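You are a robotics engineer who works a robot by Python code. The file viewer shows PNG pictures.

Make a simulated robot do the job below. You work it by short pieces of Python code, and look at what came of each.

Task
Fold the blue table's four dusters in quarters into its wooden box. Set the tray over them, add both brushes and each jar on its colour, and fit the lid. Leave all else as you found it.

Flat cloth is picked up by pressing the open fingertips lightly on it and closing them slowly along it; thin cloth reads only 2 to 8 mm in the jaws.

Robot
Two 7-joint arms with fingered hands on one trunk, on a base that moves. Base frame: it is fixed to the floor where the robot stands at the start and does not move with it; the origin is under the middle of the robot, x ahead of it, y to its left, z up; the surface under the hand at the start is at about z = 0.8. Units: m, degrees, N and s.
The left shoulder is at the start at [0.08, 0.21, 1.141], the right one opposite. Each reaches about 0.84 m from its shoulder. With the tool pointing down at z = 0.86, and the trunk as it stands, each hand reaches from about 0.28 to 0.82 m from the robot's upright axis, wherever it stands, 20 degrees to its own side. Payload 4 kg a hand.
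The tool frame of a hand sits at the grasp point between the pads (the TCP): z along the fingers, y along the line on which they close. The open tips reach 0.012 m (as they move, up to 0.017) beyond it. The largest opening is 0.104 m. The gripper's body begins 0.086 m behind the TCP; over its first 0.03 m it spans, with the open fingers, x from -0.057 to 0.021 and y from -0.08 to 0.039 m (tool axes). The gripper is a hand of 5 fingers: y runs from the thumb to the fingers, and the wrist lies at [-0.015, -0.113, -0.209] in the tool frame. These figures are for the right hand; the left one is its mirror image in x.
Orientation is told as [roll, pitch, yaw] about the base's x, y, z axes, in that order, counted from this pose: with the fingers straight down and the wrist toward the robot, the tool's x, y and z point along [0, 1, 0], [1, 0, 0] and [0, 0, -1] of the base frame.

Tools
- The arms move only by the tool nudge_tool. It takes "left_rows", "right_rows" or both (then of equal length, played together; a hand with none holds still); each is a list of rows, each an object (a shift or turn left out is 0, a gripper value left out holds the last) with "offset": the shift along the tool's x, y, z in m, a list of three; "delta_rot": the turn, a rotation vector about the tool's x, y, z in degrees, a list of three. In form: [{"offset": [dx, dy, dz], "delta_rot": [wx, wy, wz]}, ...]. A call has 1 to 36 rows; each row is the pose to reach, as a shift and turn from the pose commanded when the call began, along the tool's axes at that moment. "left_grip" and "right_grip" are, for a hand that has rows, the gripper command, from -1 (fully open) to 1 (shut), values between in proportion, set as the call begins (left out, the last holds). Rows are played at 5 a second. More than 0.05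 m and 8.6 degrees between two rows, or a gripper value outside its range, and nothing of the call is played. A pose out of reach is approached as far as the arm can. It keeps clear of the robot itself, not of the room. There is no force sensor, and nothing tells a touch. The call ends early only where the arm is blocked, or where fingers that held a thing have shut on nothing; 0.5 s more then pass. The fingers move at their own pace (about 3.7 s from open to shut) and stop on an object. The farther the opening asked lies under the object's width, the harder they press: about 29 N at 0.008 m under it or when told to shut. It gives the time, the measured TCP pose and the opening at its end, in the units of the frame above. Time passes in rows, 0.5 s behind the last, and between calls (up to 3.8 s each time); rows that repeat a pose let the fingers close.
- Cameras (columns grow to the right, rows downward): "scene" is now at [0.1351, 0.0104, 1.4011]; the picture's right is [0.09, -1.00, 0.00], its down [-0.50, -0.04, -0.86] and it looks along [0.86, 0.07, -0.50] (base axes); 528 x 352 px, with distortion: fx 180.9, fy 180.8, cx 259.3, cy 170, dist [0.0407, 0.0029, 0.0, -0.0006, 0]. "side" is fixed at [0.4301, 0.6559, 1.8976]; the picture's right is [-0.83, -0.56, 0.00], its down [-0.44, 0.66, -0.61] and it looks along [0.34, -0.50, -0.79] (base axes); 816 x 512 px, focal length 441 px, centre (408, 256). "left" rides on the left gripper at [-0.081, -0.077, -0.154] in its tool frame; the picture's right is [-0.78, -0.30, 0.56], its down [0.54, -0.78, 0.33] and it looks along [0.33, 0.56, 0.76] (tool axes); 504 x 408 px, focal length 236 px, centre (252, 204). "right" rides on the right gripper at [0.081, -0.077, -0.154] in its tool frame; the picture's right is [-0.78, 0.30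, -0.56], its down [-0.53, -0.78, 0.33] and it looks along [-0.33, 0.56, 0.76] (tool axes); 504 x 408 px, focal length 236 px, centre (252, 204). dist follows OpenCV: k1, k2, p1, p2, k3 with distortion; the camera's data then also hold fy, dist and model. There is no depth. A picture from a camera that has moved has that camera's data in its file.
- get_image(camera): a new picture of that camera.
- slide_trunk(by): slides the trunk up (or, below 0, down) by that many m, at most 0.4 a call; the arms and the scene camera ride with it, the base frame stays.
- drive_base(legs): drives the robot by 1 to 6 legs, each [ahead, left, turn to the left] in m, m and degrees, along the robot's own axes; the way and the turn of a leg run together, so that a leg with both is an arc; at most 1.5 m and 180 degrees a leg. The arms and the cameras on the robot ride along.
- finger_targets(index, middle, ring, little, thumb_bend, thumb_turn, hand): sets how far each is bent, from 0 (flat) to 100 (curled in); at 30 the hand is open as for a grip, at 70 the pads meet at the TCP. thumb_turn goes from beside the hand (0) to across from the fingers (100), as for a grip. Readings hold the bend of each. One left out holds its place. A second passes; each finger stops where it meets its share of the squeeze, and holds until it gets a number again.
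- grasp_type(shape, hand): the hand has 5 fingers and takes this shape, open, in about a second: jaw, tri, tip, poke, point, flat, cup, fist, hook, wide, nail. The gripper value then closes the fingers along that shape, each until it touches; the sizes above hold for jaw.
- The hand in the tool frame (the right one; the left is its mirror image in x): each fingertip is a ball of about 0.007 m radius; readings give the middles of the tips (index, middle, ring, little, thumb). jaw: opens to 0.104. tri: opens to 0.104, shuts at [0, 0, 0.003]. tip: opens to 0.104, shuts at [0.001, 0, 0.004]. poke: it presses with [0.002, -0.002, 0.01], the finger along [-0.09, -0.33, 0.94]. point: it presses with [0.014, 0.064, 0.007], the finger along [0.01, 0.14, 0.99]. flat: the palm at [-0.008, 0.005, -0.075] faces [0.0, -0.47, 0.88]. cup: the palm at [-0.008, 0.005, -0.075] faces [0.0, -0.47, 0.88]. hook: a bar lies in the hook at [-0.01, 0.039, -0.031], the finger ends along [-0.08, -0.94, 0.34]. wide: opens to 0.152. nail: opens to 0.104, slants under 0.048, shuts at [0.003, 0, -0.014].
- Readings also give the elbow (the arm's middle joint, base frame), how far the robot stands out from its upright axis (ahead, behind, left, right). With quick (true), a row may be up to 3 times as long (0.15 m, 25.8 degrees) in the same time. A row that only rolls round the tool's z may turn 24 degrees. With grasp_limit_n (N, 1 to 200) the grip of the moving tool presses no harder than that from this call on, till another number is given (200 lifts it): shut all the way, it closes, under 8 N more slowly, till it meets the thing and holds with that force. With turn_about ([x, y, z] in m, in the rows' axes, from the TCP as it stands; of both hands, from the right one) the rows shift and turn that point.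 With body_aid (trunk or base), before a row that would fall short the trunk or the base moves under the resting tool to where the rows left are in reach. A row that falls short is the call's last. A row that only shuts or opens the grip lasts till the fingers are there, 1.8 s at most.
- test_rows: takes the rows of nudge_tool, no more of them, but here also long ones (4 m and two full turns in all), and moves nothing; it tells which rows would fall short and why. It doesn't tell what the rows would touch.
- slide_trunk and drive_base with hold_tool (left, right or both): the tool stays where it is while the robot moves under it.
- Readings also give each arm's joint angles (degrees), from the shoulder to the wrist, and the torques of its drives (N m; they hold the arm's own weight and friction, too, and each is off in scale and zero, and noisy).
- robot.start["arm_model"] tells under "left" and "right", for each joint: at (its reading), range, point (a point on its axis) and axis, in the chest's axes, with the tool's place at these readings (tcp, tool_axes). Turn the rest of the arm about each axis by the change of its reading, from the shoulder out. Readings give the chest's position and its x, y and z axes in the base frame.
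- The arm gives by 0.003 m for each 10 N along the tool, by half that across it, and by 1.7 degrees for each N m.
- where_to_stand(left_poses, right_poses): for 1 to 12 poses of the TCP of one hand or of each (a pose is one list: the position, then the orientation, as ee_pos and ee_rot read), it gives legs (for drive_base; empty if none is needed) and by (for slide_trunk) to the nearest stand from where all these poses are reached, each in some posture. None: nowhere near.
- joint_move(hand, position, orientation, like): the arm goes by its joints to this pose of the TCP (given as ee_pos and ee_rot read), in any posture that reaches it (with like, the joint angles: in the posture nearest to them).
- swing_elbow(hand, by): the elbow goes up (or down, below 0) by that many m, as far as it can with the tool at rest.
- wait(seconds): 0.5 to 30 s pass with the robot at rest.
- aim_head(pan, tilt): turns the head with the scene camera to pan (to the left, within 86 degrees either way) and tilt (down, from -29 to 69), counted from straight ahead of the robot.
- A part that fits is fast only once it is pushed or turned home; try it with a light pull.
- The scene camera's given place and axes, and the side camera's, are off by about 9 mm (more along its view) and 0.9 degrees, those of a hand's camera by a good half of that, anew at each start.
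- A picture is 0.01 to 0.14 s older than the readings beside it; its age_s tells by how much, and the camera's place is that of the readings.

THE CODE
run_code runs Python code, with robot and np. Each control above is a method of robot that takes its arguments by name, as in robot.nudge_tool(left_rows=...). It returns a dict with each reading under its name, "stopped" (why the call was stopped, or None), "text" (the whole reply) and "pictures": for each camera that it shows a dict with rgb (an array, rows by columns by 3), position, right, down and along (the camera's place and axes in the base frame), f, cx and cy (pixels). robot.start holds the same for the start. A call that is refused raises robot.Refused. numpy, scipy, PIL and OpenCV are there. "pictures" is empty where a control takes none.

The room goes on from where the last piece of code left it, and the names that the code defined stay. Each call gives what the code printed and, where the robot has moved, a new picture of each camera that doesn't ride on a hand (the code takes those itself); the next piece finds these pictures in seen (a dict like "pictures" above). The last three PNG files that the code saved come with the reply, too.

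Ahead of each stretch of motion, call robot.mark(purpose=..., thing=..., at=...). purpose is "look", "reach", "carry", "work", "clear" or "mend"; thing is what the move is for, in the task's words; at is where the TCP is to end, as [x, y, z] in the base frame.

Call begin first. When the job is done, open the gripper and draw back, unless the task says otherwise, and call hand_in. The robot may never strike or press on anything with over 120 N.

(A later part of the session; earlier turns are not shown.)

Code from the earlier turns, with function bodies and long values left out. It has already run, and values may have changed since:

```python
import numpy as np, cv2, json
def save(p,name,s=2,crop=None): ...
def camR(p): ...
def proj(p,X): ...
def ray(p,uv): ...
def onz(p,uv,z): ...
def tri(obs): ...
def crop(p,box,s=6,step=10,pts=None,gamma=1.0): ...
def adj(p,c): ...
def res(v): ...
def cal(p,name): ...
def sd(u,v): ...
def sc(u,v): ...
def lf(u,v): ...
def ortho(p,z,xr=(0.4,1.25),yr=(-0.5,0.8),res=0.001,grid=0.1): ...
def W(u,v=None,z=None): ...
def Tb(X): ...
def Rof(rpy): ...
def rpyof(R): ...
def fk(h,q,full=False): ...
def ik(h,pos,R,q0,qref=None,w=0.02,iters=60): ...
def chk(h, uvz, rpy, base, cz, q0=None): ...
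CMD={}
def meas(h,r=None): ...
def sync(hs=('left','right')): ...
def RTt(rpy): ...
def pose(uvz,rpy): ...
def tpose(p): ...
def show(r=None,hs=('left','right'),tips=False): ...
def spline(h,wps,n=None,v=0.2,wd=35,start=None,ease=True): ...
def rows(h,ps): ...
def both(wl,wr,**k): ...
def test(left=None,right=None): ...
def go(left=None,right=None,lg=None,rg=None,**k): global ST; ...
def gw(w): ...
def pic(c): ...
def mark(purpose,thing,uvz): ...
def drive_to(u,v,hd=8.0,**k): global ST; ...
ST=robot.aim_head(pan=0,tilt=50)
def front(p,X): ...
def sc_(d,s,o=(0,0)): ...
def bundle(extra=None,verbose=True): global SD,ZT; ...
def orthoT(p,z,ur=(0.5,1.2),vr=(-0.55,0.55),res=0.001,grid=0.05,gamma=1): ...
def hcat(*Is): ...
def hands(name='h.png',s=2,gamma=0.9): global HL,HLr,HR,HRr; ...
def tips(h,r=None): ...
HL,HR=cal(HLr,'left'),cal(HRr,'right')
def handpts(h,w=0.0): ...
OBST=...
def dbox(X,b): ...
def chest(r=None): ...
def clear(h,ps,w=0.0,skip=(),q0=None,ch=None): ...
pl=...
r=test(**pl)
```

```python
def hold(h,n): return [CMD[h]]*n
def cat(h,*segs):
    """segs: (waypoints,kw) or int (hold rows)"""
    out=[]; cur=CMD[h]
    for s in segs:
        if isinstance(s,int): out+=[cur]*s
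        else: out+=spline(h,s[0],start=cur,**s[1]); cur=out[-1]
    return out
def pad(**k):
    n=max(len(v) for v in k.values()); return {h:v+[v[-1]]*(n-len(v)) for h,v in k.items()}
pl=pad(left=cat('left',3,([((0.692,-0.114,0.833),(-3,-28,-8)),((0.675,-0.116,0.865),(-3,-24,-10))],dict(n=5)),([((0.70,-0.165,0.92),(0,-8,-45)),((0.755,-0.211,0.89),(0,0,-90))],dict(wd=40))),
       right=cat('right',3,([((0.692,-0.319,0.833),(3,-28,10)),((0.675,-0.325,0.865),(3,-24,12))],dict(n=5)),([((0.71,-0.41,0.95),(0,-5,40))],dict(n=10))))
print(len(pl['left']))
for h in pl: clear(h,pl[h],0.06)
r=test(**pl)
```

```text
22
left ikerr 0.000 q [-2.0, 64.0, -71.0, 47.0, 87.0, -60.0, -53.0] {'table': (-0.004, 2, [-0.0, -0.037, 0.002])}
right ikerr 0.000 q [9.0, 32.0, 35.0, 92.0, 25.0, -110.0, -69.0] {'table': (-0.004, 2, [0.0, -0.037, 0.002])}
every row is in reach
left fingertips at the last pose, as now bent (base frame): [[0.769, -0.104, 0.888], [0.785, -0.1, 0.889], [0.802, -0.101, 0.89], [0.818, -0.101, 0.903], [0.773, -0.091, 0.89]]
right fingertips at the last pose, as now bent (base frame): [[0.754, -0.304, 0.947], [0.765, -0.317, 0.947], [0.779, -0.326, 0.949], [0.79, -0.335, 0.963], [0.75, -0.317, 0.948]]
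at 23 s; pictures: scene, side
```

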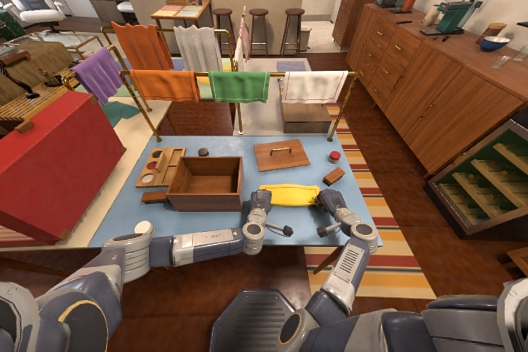

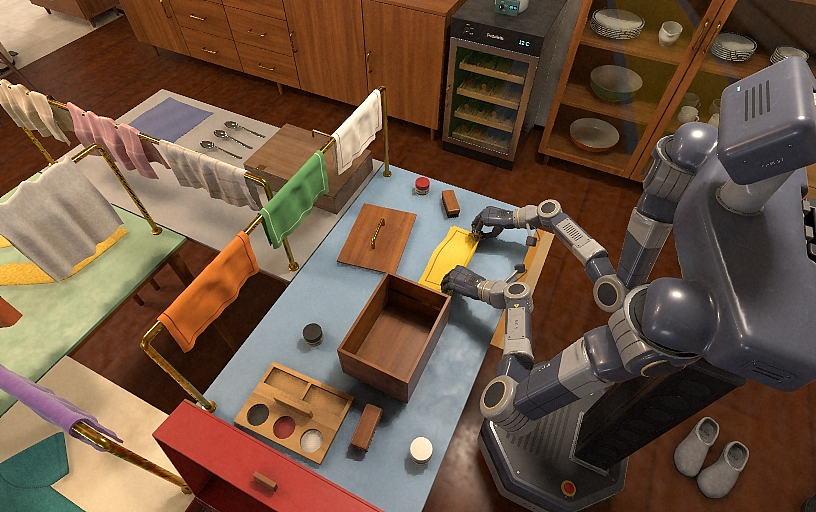

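```python
pl={h:[v[0]]+v for h,v in pl.items()}
mark('clear','yellow duster',(0.675,-0.116,0.865))
go(left=pl['left'][:9],right=pl['right'][:9],lg=gw(0.062),rg=gw(0.04)); show(); hands('h0.png')
```

```text
t 26.9 stopped None base [ 0.226 -0.087] 8.2 chest z 1.2519
  left [ 0.673  -0.1164  0.8656] [ -2.9 -24.  -10.3] dev mm [-2.  -0.4  0.6] w 0.063 q [32.7, 37.9, -112.7, 100.6, -26.3, -68.9, 86.9] elb [0.46 0.24 1.02]
  right [ 0.6738 -0.3248  0.8655] [  3.2 -23.9  11.8] dev mm [-1.2  0.2  0.5] w 0.0409 q [-85.0, 25.8, 132.4, 108.8, 39.6, -68.7, -73.4] elb [ 0.31 -0.15  0.99]
at 27 s; pictures: scene, side
```

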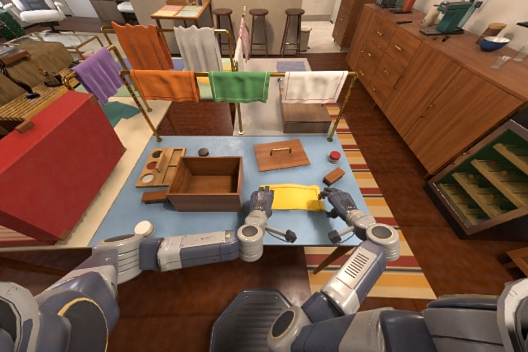

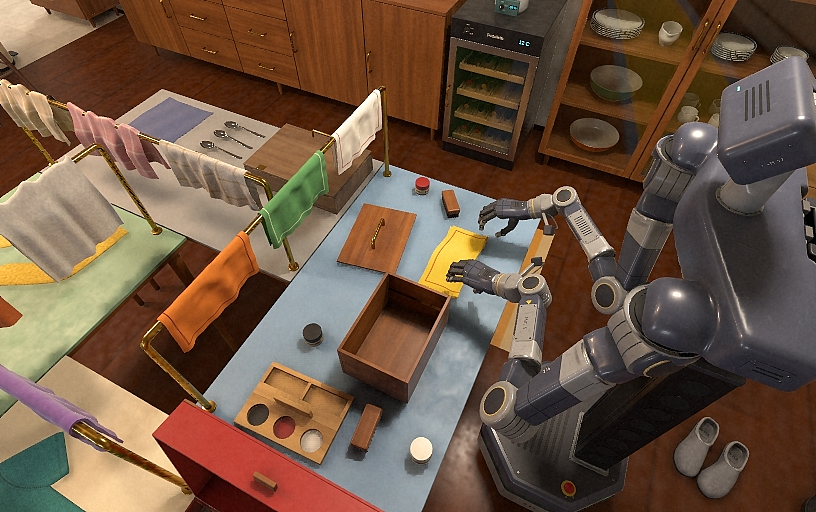

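View /workdir/runs/start0/h0.png

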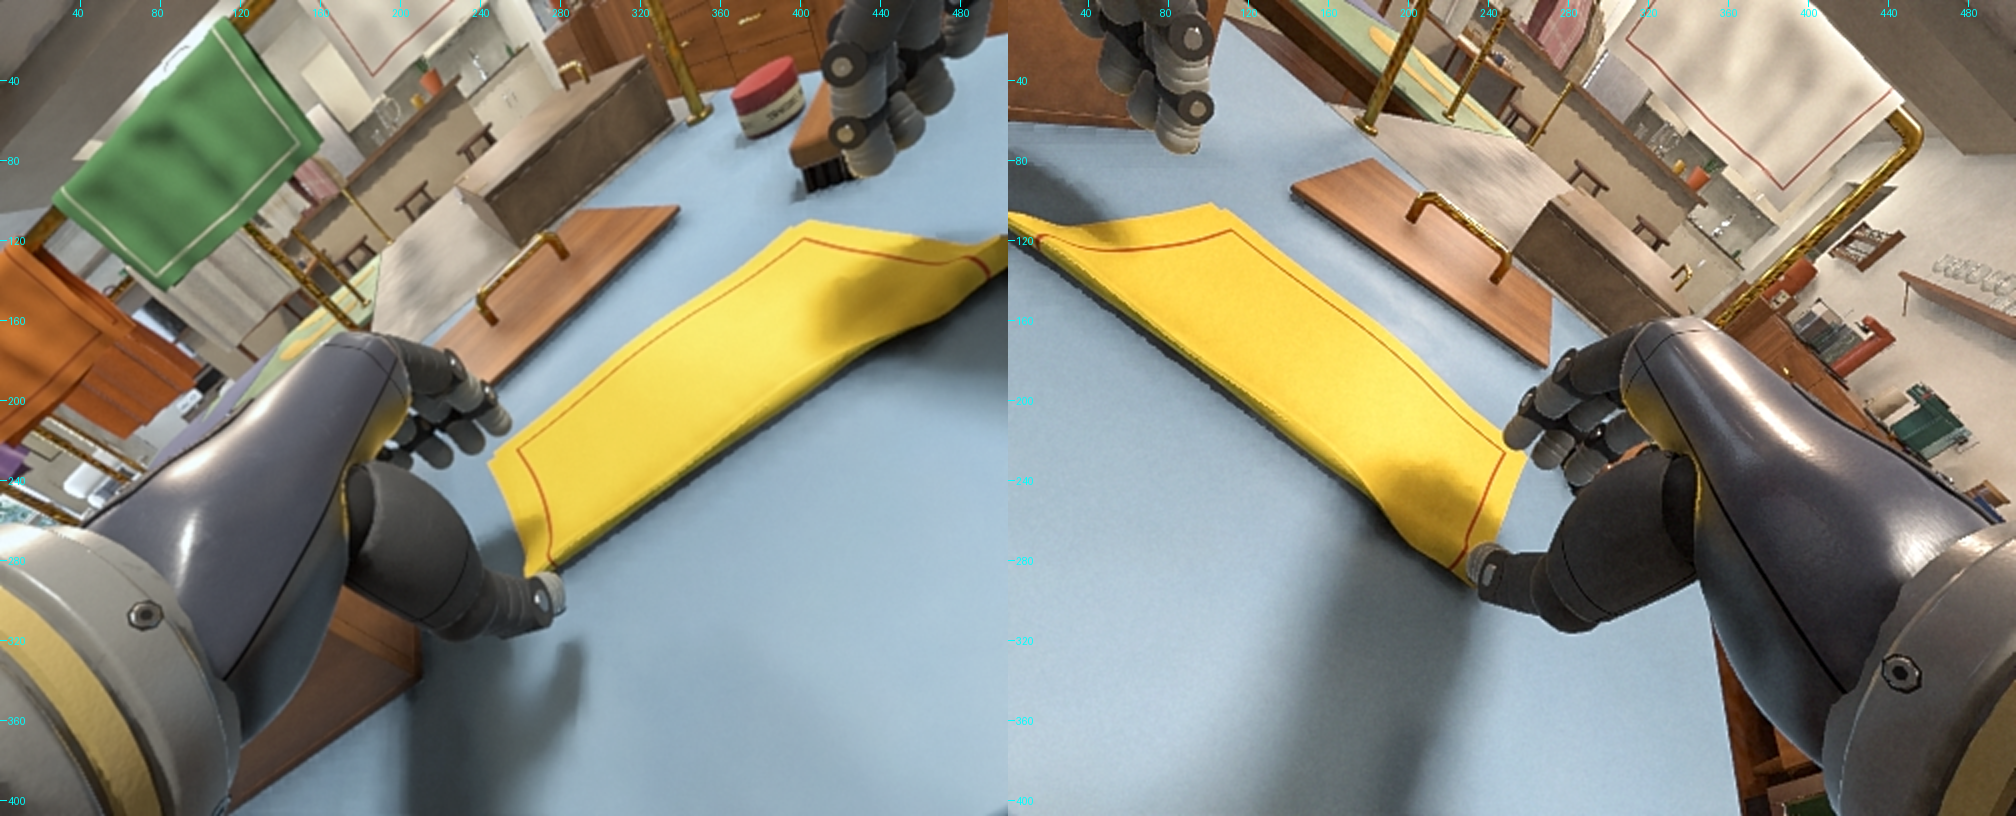

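```python
SDn=cal(seen['side'],'side')
ur,vr=(0.64,0.88),(-0.38,-0.05)
hcat(orthoT(HL,0.802,ur,vr,0.0005),orthoT(HR,0.802,ur,vr,0.0005),orthoT(SDn,0.802,ur,vr,0.0005)).save('a.png')
hcat(crop(HL,(230,90,504,310),3,20),crop(HR,(0,90,274,310),3,20)).save('b.png')
```

```text
at 27 s; pictures: a.png, b.png
```

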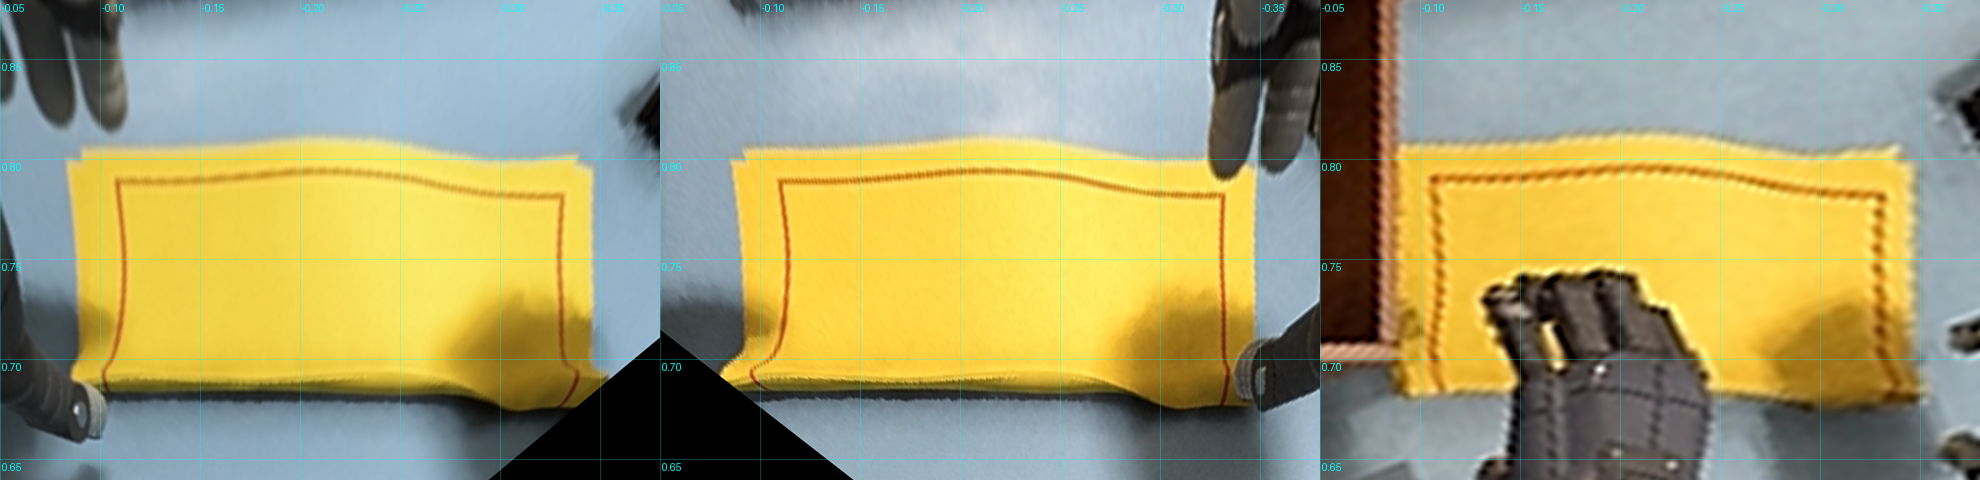

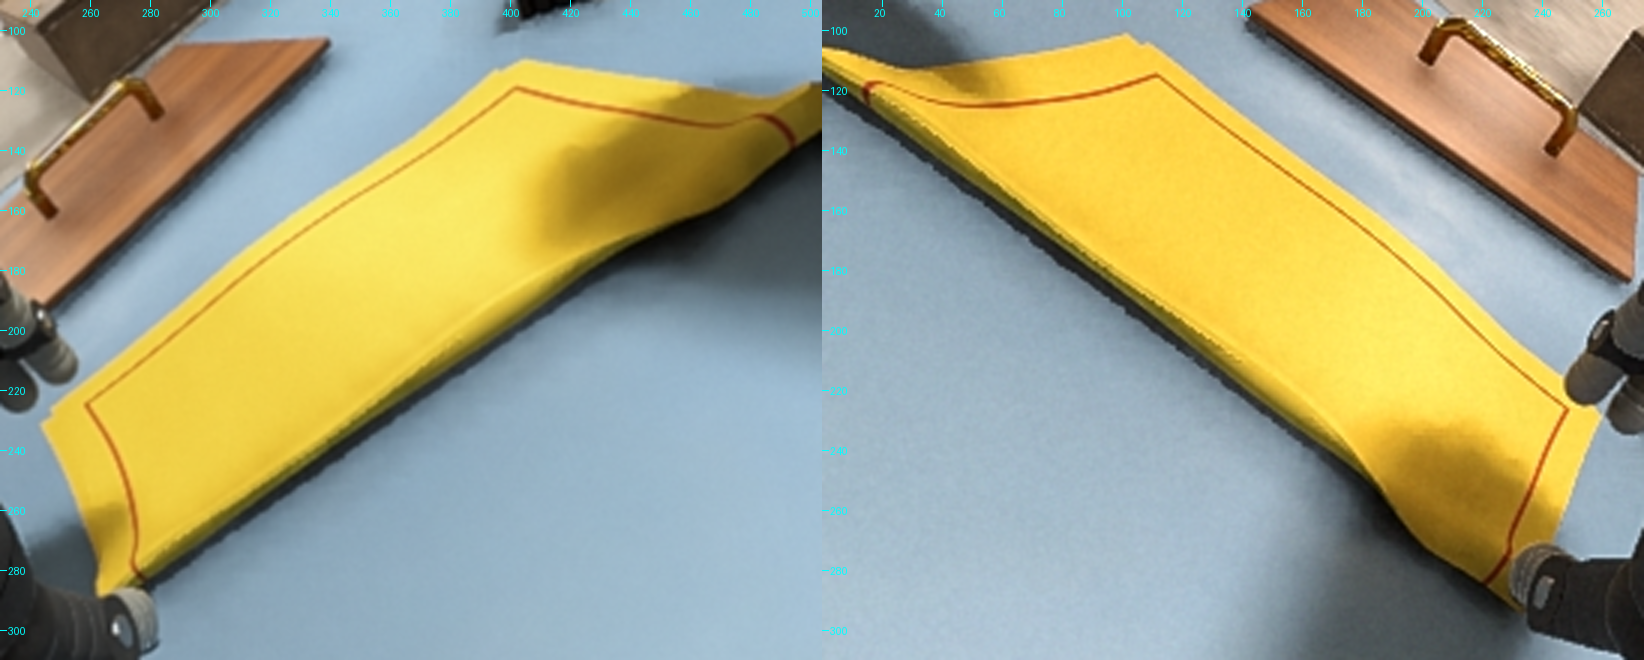

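```python
o2=(-3,-1.5,-90)
pl=pad(left=cat('left',([((0.70,-0.165,0.895),(-3,-10,-48)),((0.738,-0.2135,0.85),o2)],dict(wd=40)),([((0.738,-0.2135,0.807),o2)],dict(n=5))),
       right=cat('right',([((0.71,-0.41,0.95),(0,-5,35))],dict(n=9))))
for h in pl: clear(h,pl[h],0.06)
mark('reach','yellow duster',(0.738,-0.2135,0.807))
go(**pl); show(tips=True); hands()
```

```text
left ikerr 0.000 q [-7.0, 57.0, -71.0, 35.0, 94.0, -54.0, -65.0] {'table': (-0.004, 18, [-0.0, -0.037, 0.002])}
right ikerr 0.000 q [14.0, 29.0, 26.0, 95.0, 29.0, -105.0, -61.0] {}
t 31.5 stopped None base [ 0.226 -0.087] 8.2 chest z 1.2517
  left [ 0.737  -0.2162  0.8125] [ -2.9  -1.  -90. ] dev mm [-1.  -2.7  5.5] w 0.0623 q [-5.5, 66.5, -97.9, 37.8, 119.9, -45.9, -65.1] elb [0.58 0.12 1.13]
    bend [46.0, 47.0, 46.0, 46.0, 46.0, 99.0] tips [[-0.006, 0.0381, 0.0035], [0.0109, 0.038, 0.0043], [0.0286, 0.0391, -0.0008], [0.0424, 0.0399, -0.0124], [0.0008, -0.0399, 0.003]] tq [2.03, 11.62, 0.86, 1.29, -0.29, 0.6, -0.06]
  right [ 0.708  -0.4109  0.9505] [ 0.2 -5.2 34.8] dev mm [-2.  -0.9  0.5] w 0.0409 q [-99.7, -45.7, 111.2, 95.9, 69.1, -74.3, -34.9] elb [ 0.33 -0.51  1.04]
    bend [55.0, 55.0, 55.0, 55.0, 54.0, 100.0] tips [[0.007, 0.0269, 0.0028], [-0.0114, 0.0273, 0.0037], [-0.0275, 0.0281, 0.001], [-0.0413, 0.0293, -0.0116], [0.0005, -0.028, 0.0027]] tq [-0.05, -8.84, 3.22, 3.42, 0.44, 0.75, -0.06]
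at 32 s; pictures: scene, side
```

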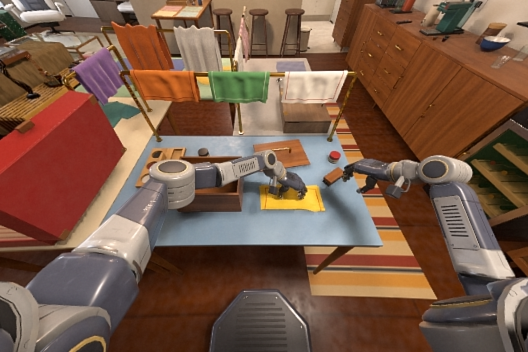

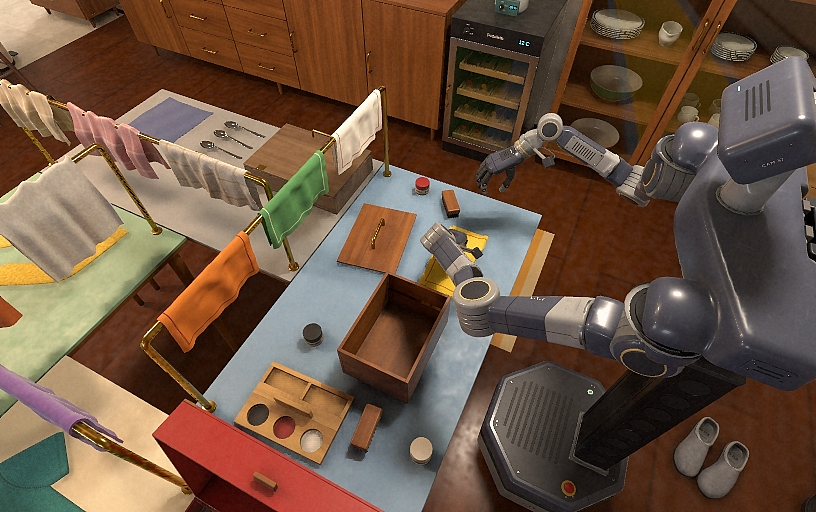

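View /workdir/runs/start0/h.png

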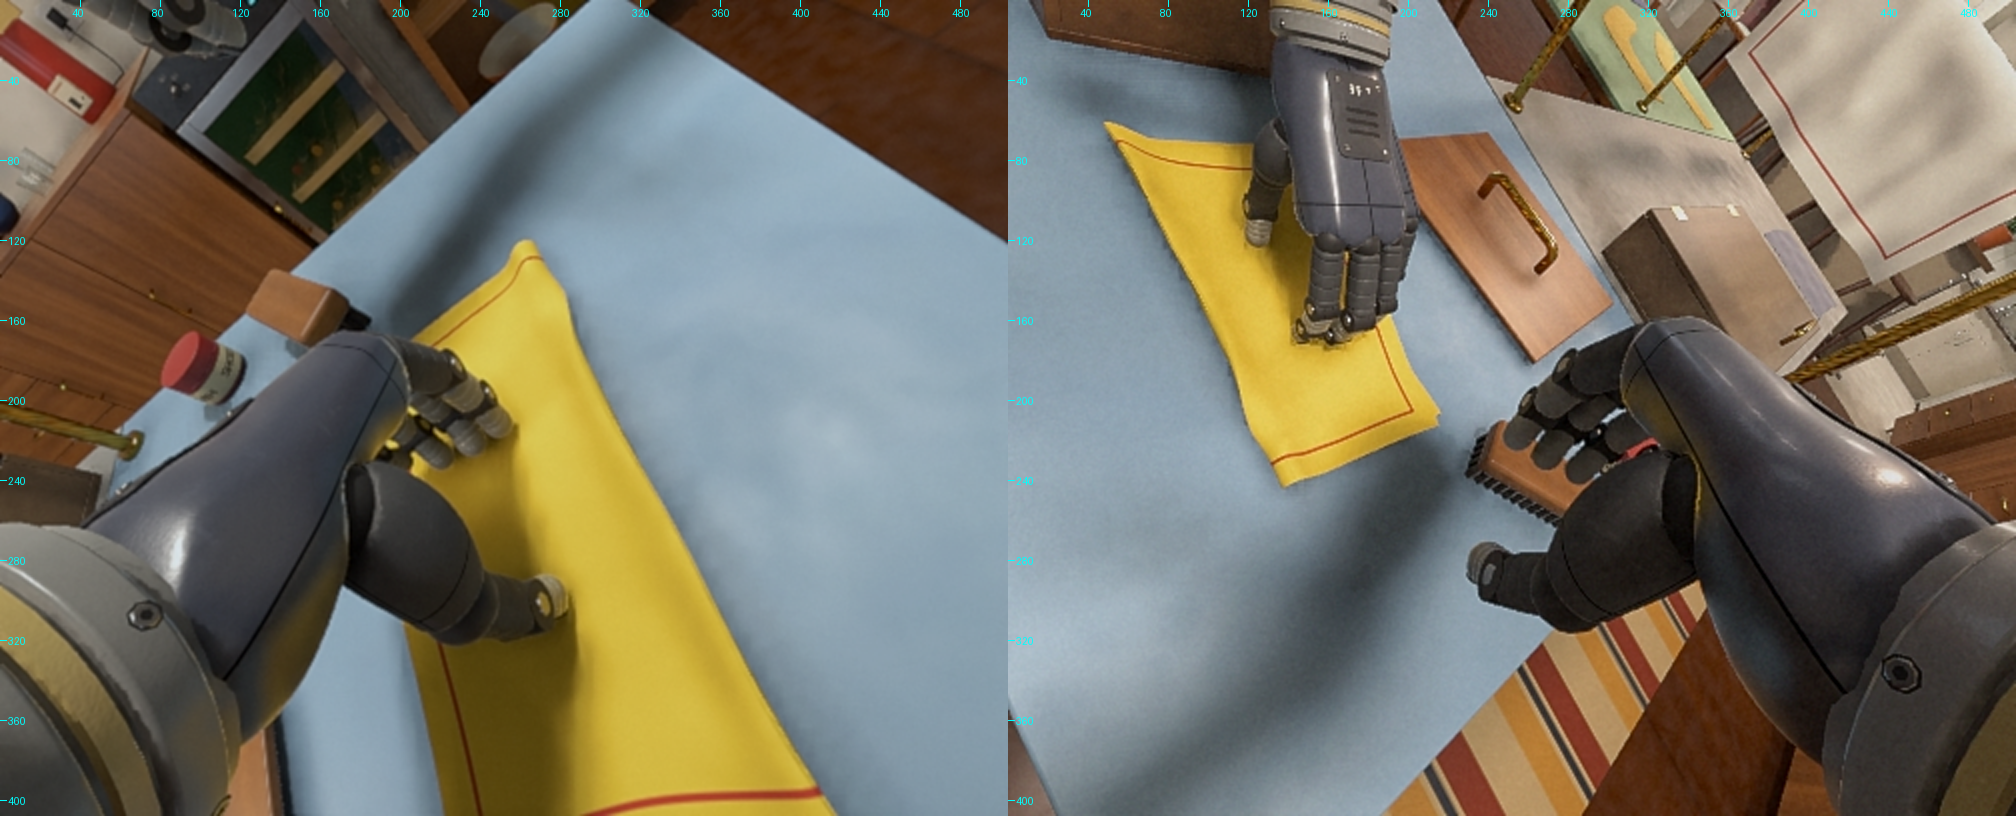

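```python
mark('work','yellow duster',(0.738,-0.2135,0.808))
go(left=spline('left',[((0.738,-0.2135,0.808),o2)],n=11),lg=1); show(hs=('left',),tips=True); hands()
```

```text
t 37.2 stopped None base [ 0.226 -0.087] 8.2 chest z 1.2516
  left [ 0.7373 -0.2154  0.8115] [ -2.8  -1.2 -90. ] dev mm [-0.7 -1.9  3.5] w 0.0 q [-5.2, 66.3, -97.8, 38.0, 119.9, -45.8, -65.3] elb [0.58 0.12 1.13]
    bend [72.0, 73.0, 72.0, 72.0, 62.0, 100.0] tips [[-0.006, -0.0019, 0.0021], [0.0107, -0.0027, 0.0023], [0.0283, -0.0018, 0.0002], [0.0429, 0.0012, -0.0119], [-0.0012, -0.0165, 0.0022]] tq [1.21, 13.15, 2.09, 2.11, 0.16, 0.32, 0.09]
at 37 s; pictures: scene, side
```

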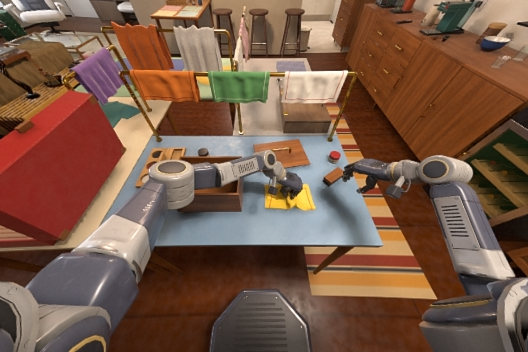

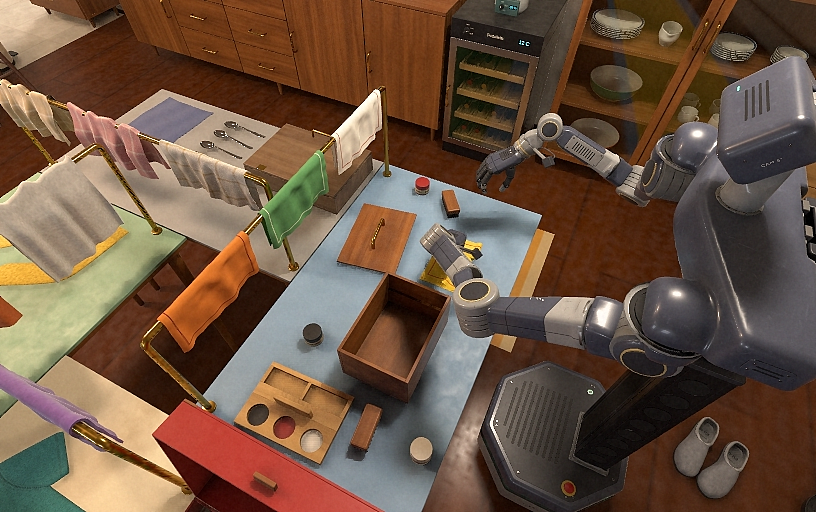

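View /workdir/runs/start0/h.png

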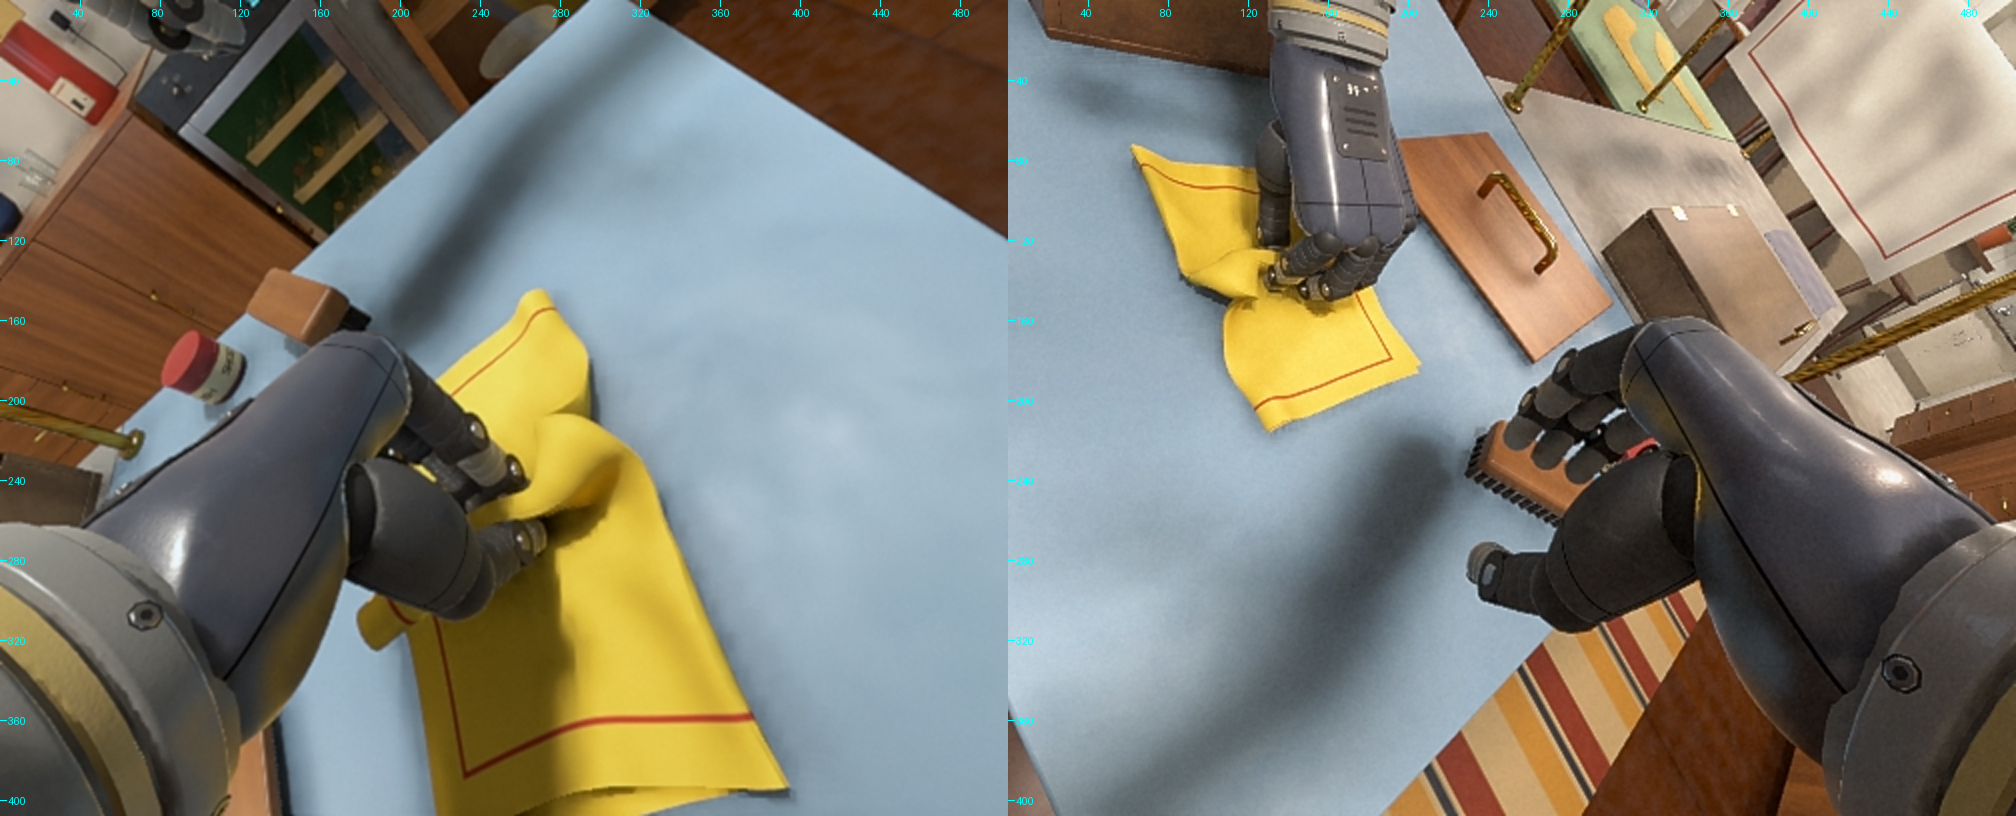

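```python
pl=cat('left',([((0.738,-0.2135,0.88),o2),((0.745,-0.19,0.97),(0,0,-90))],dict(v=0.11)))
clear('left',pl)
mark('carry','yellow duster',(0.745,-0.19,0.97))
go(left=pl); show(hs=('left',),tips=True); hands()
```

```text
left ikerr 0.000 q [6.0, 72.0, -76.0, 60.0, 93.0, -64.0, -44.0] {'table': (0.008, 0, [0.011, 0.007, 0.003])}
t 40.4 stopped None base [ 0.226 -0.087] 8.2 chest z 1.2523
  left [ 0.7432 -0.1908  0.9709] [ -0.2  -0.1 -89.9] dev mm [-1.8 -0.8  0.9] w 0.0 q [6.7, 85.9, -99.2, 61.7, 117.2, -51.2, -46.4] elb [0.6  0.18 1.23]
    bend [72.0, 73.0, 72.0, 72.0, 62.0, 100.0] tips [[-0.0063, -0.0019, 0.0027], [0.0107, -0.0027, 0.0023], [0.0283, -0.0018, 0.0002], [0.0429, 0.0012, -0.0119], [-0.0006, -0.0158, 0.0025]] tq [2.0, 15.18, 5.49, 1.3, 0.44, 0.63, 0.07]
at 41 s; pictures: scene, side
```

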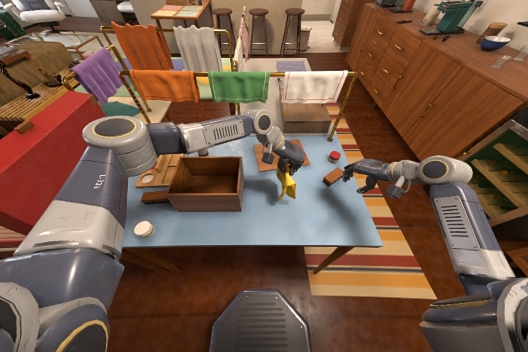

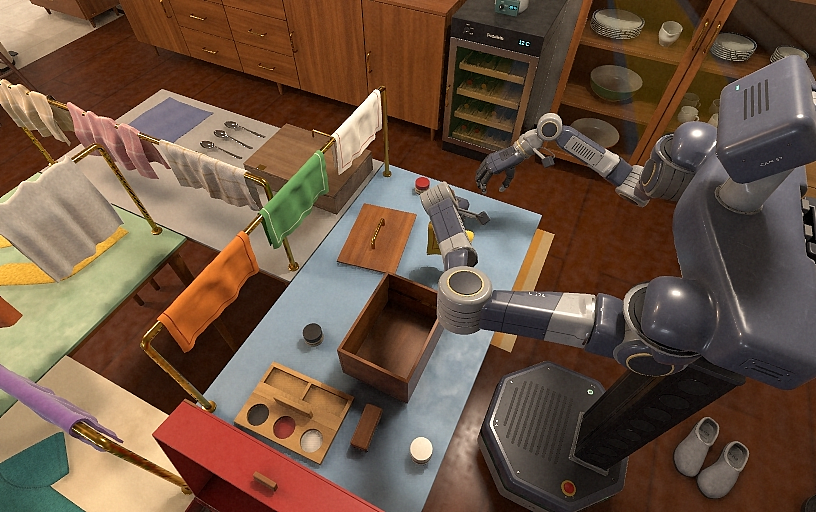

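View /workdir/runs/start0/h.png

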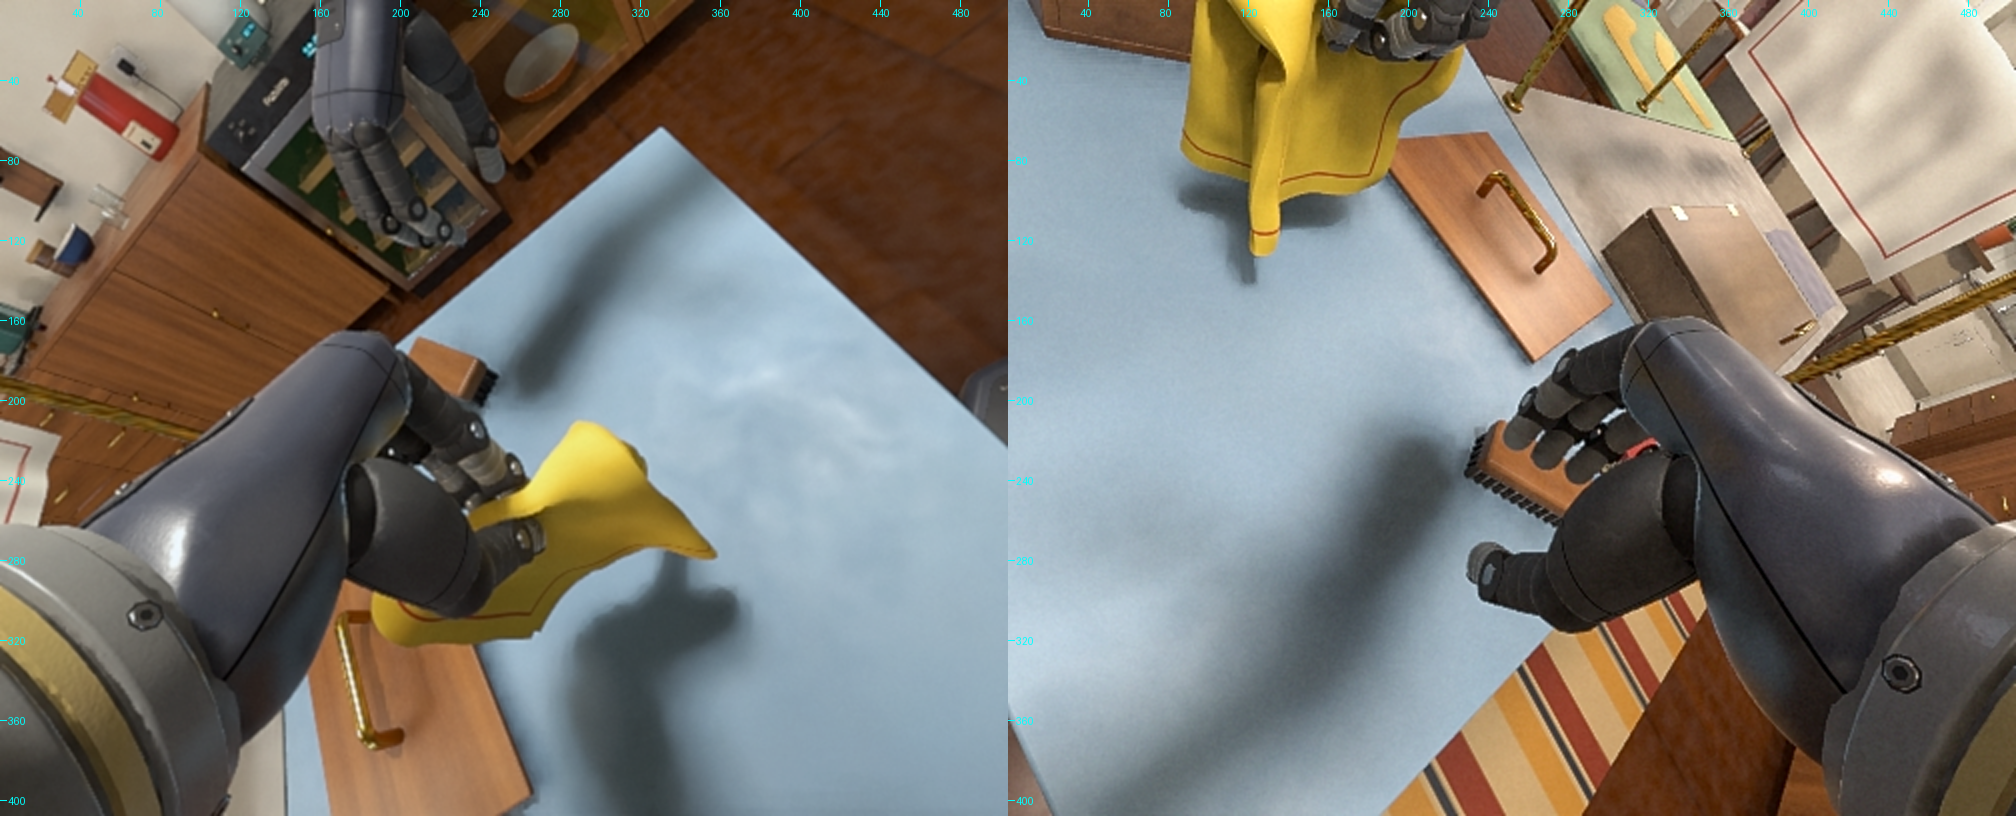

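```python
hcat(crop(seen['scene'],(255,135,325,215),9,10),crop(seen['side'],(410,195,495,275),9,10)).save('a.png')
hcat(crop(HL,(170,190,380,400),4,20),crop(HR,(60,0,260,160),5,20)).save('b.png')
SCn=cal(seen['scene'],'scene')
for nm,o in {'thumb-side near corner':[(HL,(358,277)),(HR,((1183-1008)/2,155/2))],}.items():
    X,e=tri(o); print(nm,Tb(X).round(3),e)
```

```text
thumb-side near corner [ 0.696 -0.157  0.854] [[-1.0, 0.2], [-1.1, -0.1]]
at 41 s; pictures: a.png, b.png
```

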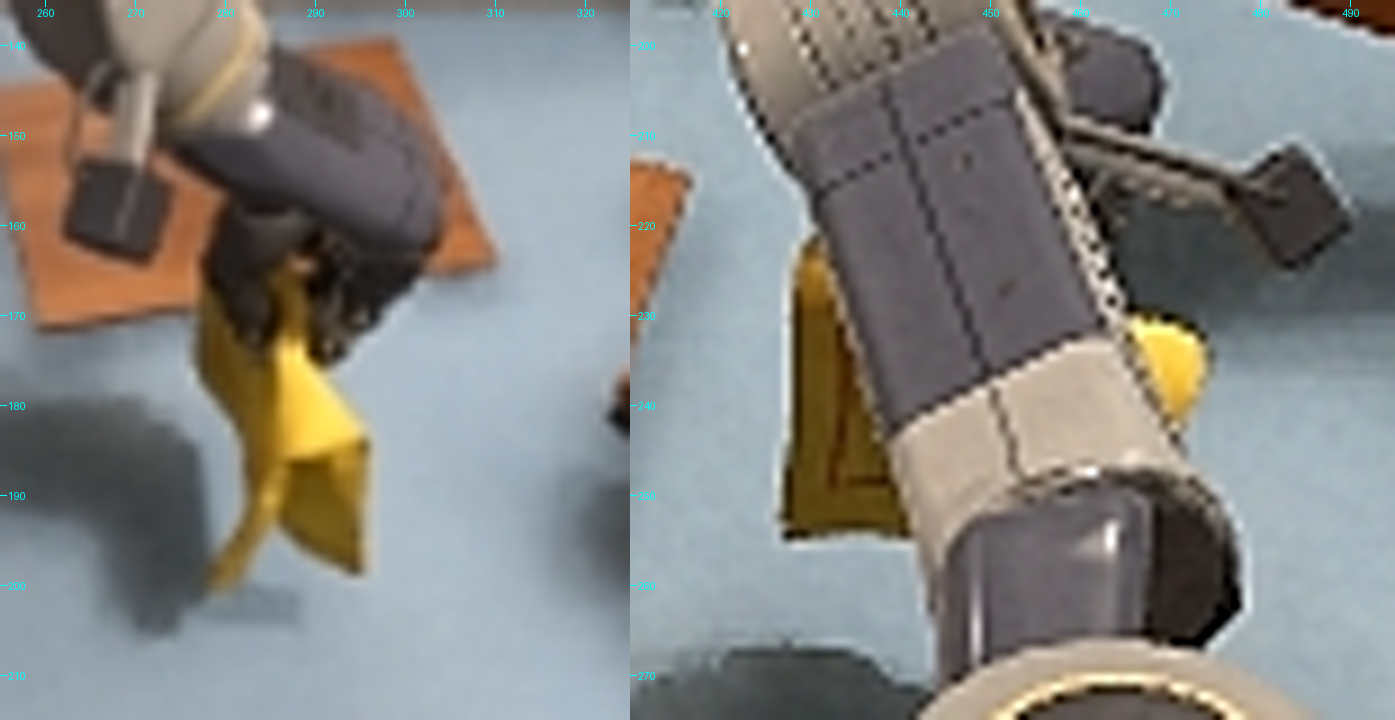

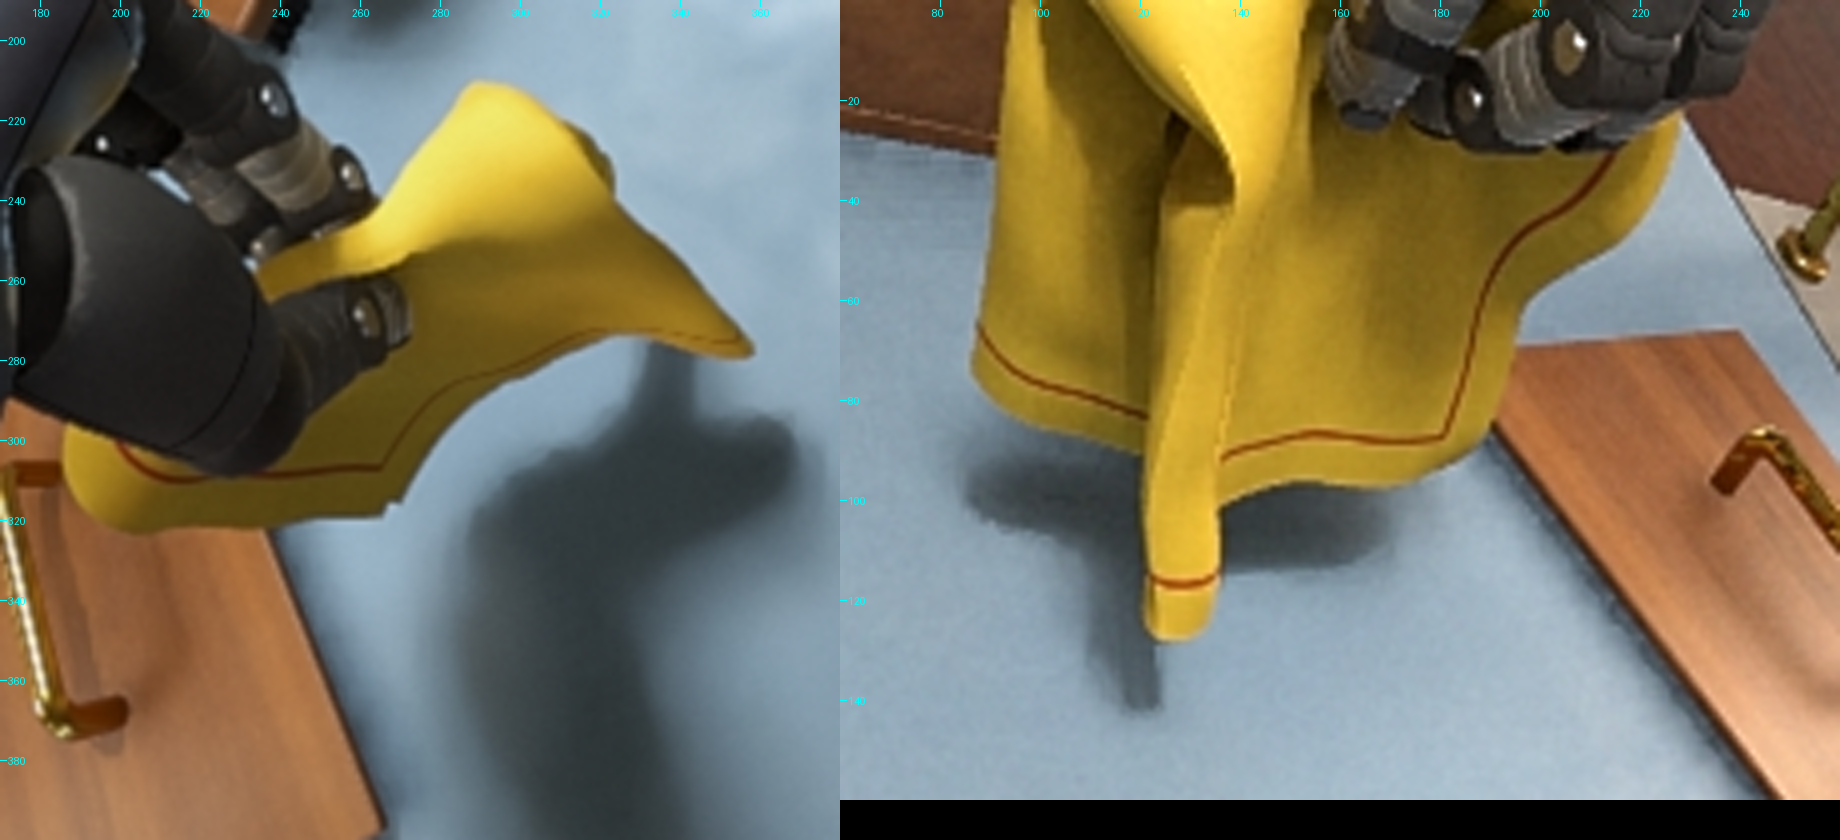

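```python
o3=(0,0,-90)
pl=cat('left',([((0.752,-0.14,1.055),o3),((0.762,-0.04,1.078),o3),((0.766,0.036,1.04),o3),((0.766,0.04,0.945),o3)],dict(v=0.14)))
pl2=spline('left',[((0.766,0.058,0.905),(0,-1,-90)),((0.766,0.095,0.865),(0,-3,-90)),((0.766,0.128,0.835),(0,-4,-90)),((0.766,0.141,0.823),(0,-4,-90))],start=pl[-1],v=0.1)
clear('left',pl+pl2)
r=test(left=pl+pl2)
if 'every row is in reach' in r['text']:
    mark('carry','yellow duster',(0.766,0.04,0.945))
    go(left=pl); show(hs=('left',)); hands()
```

```text
left ikerr 0.000 q [39.0, 56.0, -70.0, 42.0, 95.0, -80.0, -98.0] {'boxN': (0.021, 28, [-0.081, -0.077, -0.16]), 'boxR': (0.018, 19, [0.011, 0.029, -0.022]), 'boxL': (0.003, 28, [0.015, -0.058, -0.135]), 'table': (0.013, 28, [-0.0, -0.007, 0.002])}
every row is in reach
left fingertips at the last pose, as now bent (base frame): [[0.731, 0.246, 0.821], [0.748, 0.25, 0.822], [0.765, 0.25, 0.824], [0.78, 0.251, 0.836], [0.734, 0.261, 0.821]]
t 45.5 stopped None base [ 0.226 -0.087] 8.2 chest z 1.2519
  left [0.7645 0.0401 0.9464] [ -0.1   0.3 -89.9] dev mm [-1.5  0.1  1.4] w 0.0 q [37.2, 81.4, -97.6, 66.6, 120.1, -63.9, -71.2] elb [0.53 0.32 1.21]
at 46 s; pictures: scene, side
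```

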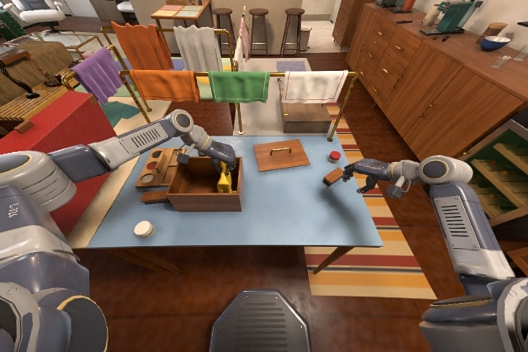

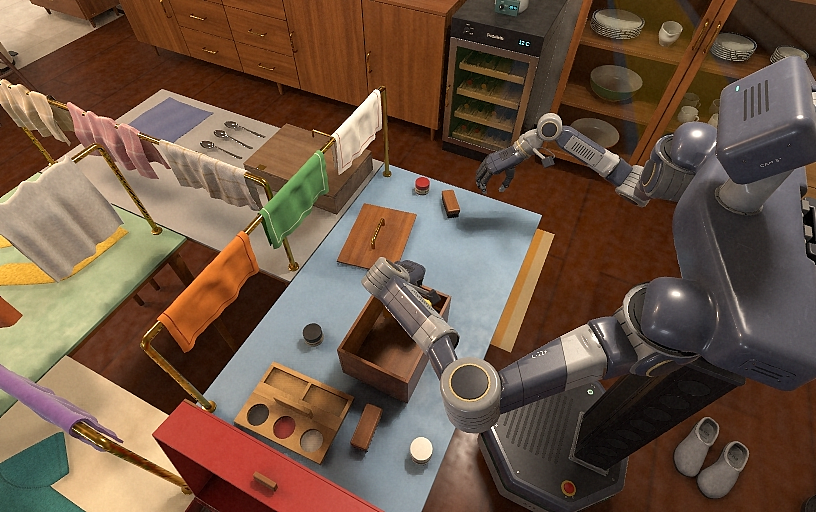

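View /workdir/runs/start0/h.png

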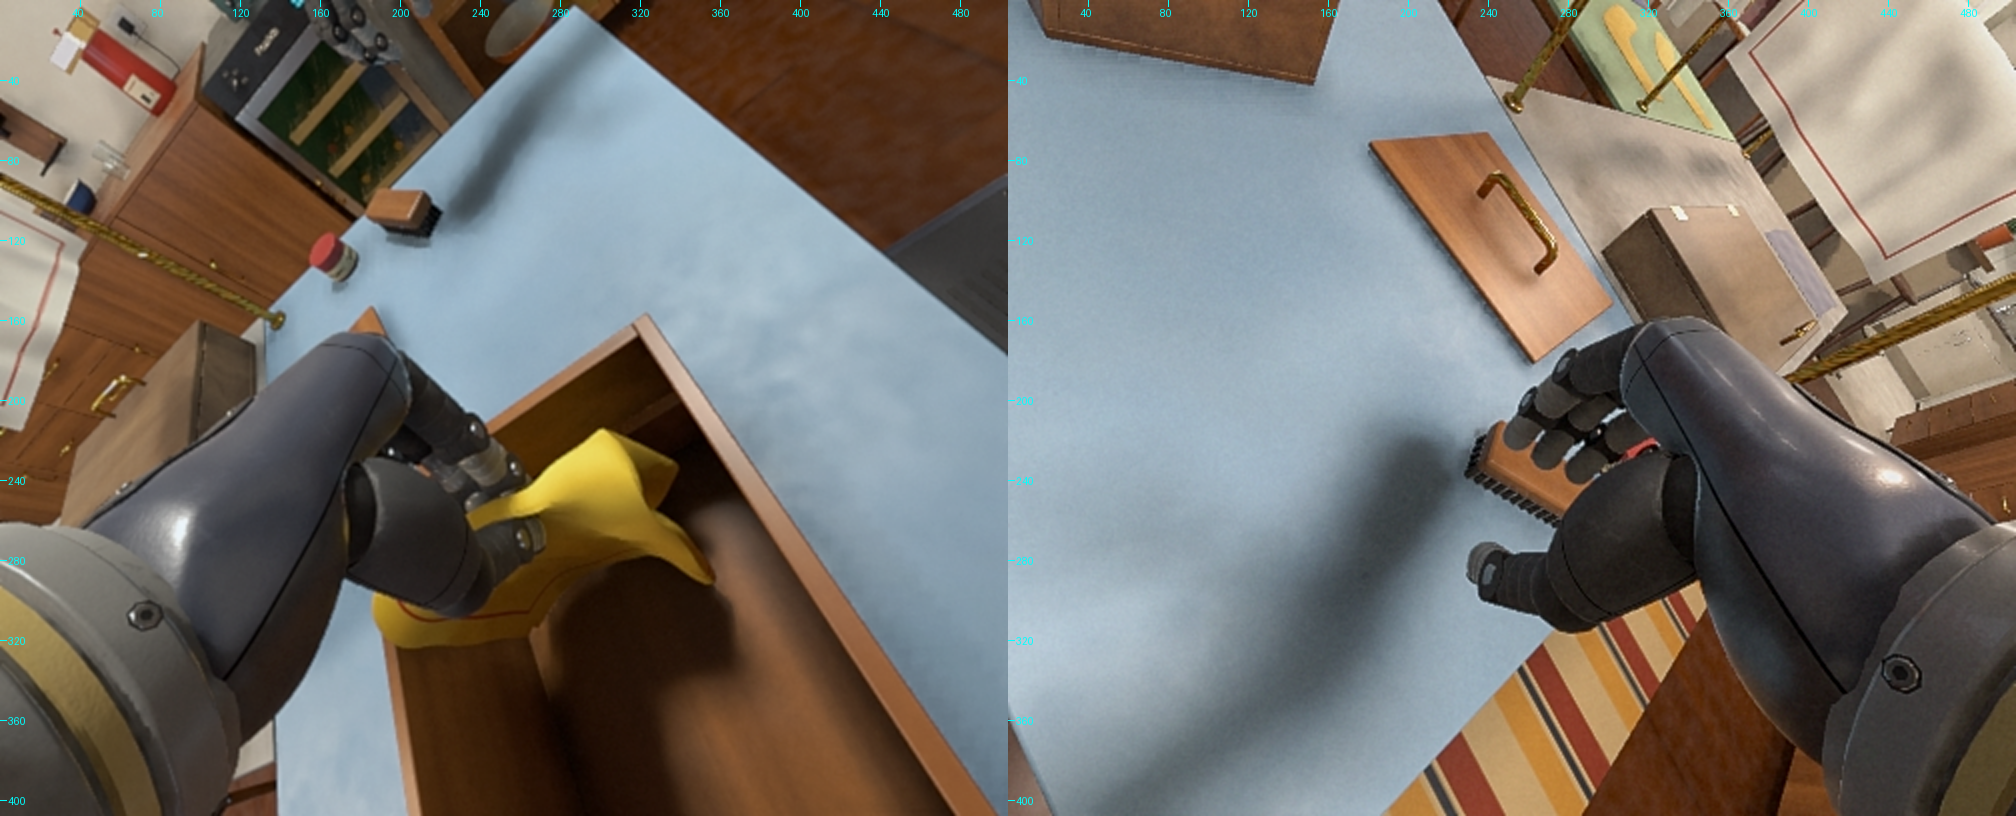

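```python
pl=spline('left',[((0.768,0.032,0.924),o3),((0.768,0.06,0.905),o3),((0.768,0.105,0.878),(0,-1,-90)),((0.768,0.14,0.852),(0,-2,-90))],v=0.1)
clear('left',pl)
mark('carry','yellow duster',(0.768,0.14,0.852))
go(left=pl); show(hs=('left',)); hands()
hcat(crop(pic('scene'),(160,140,260,220),8,10,gamma=0.8),crop(HL,(160,140,420,408),3,20,gamma=0.8)).save('a.png')
```

```text
left ikerr 0.000 q [41.0, 61.0, -78.0, 48.0, 100.0, -78.0, -92.0] {'boxF': (0.034, 9, [0.043, 0.026, -0.085]), 'boxR': (0.007, 1, [-0.006, 0.029, -0.022]), 'boxL': (0.03, 9, [0.015, -0.058, -0.135])}
t 48.3 stopped None base [ 0.226 -0.087] 8.2 chest z 1.2515
  left [0.7665 0.139  0.8535] [ -0.2  -2.  -90. ] dev mm [-1.5 -1.   1.5] w 0.0 q [42.6, 69.9, -97.4, 49.7, 120.2, -69.7, -94.3] elb [0.5  0.33 1.15]
at 48 s; pictures: scene, side, a.png
```

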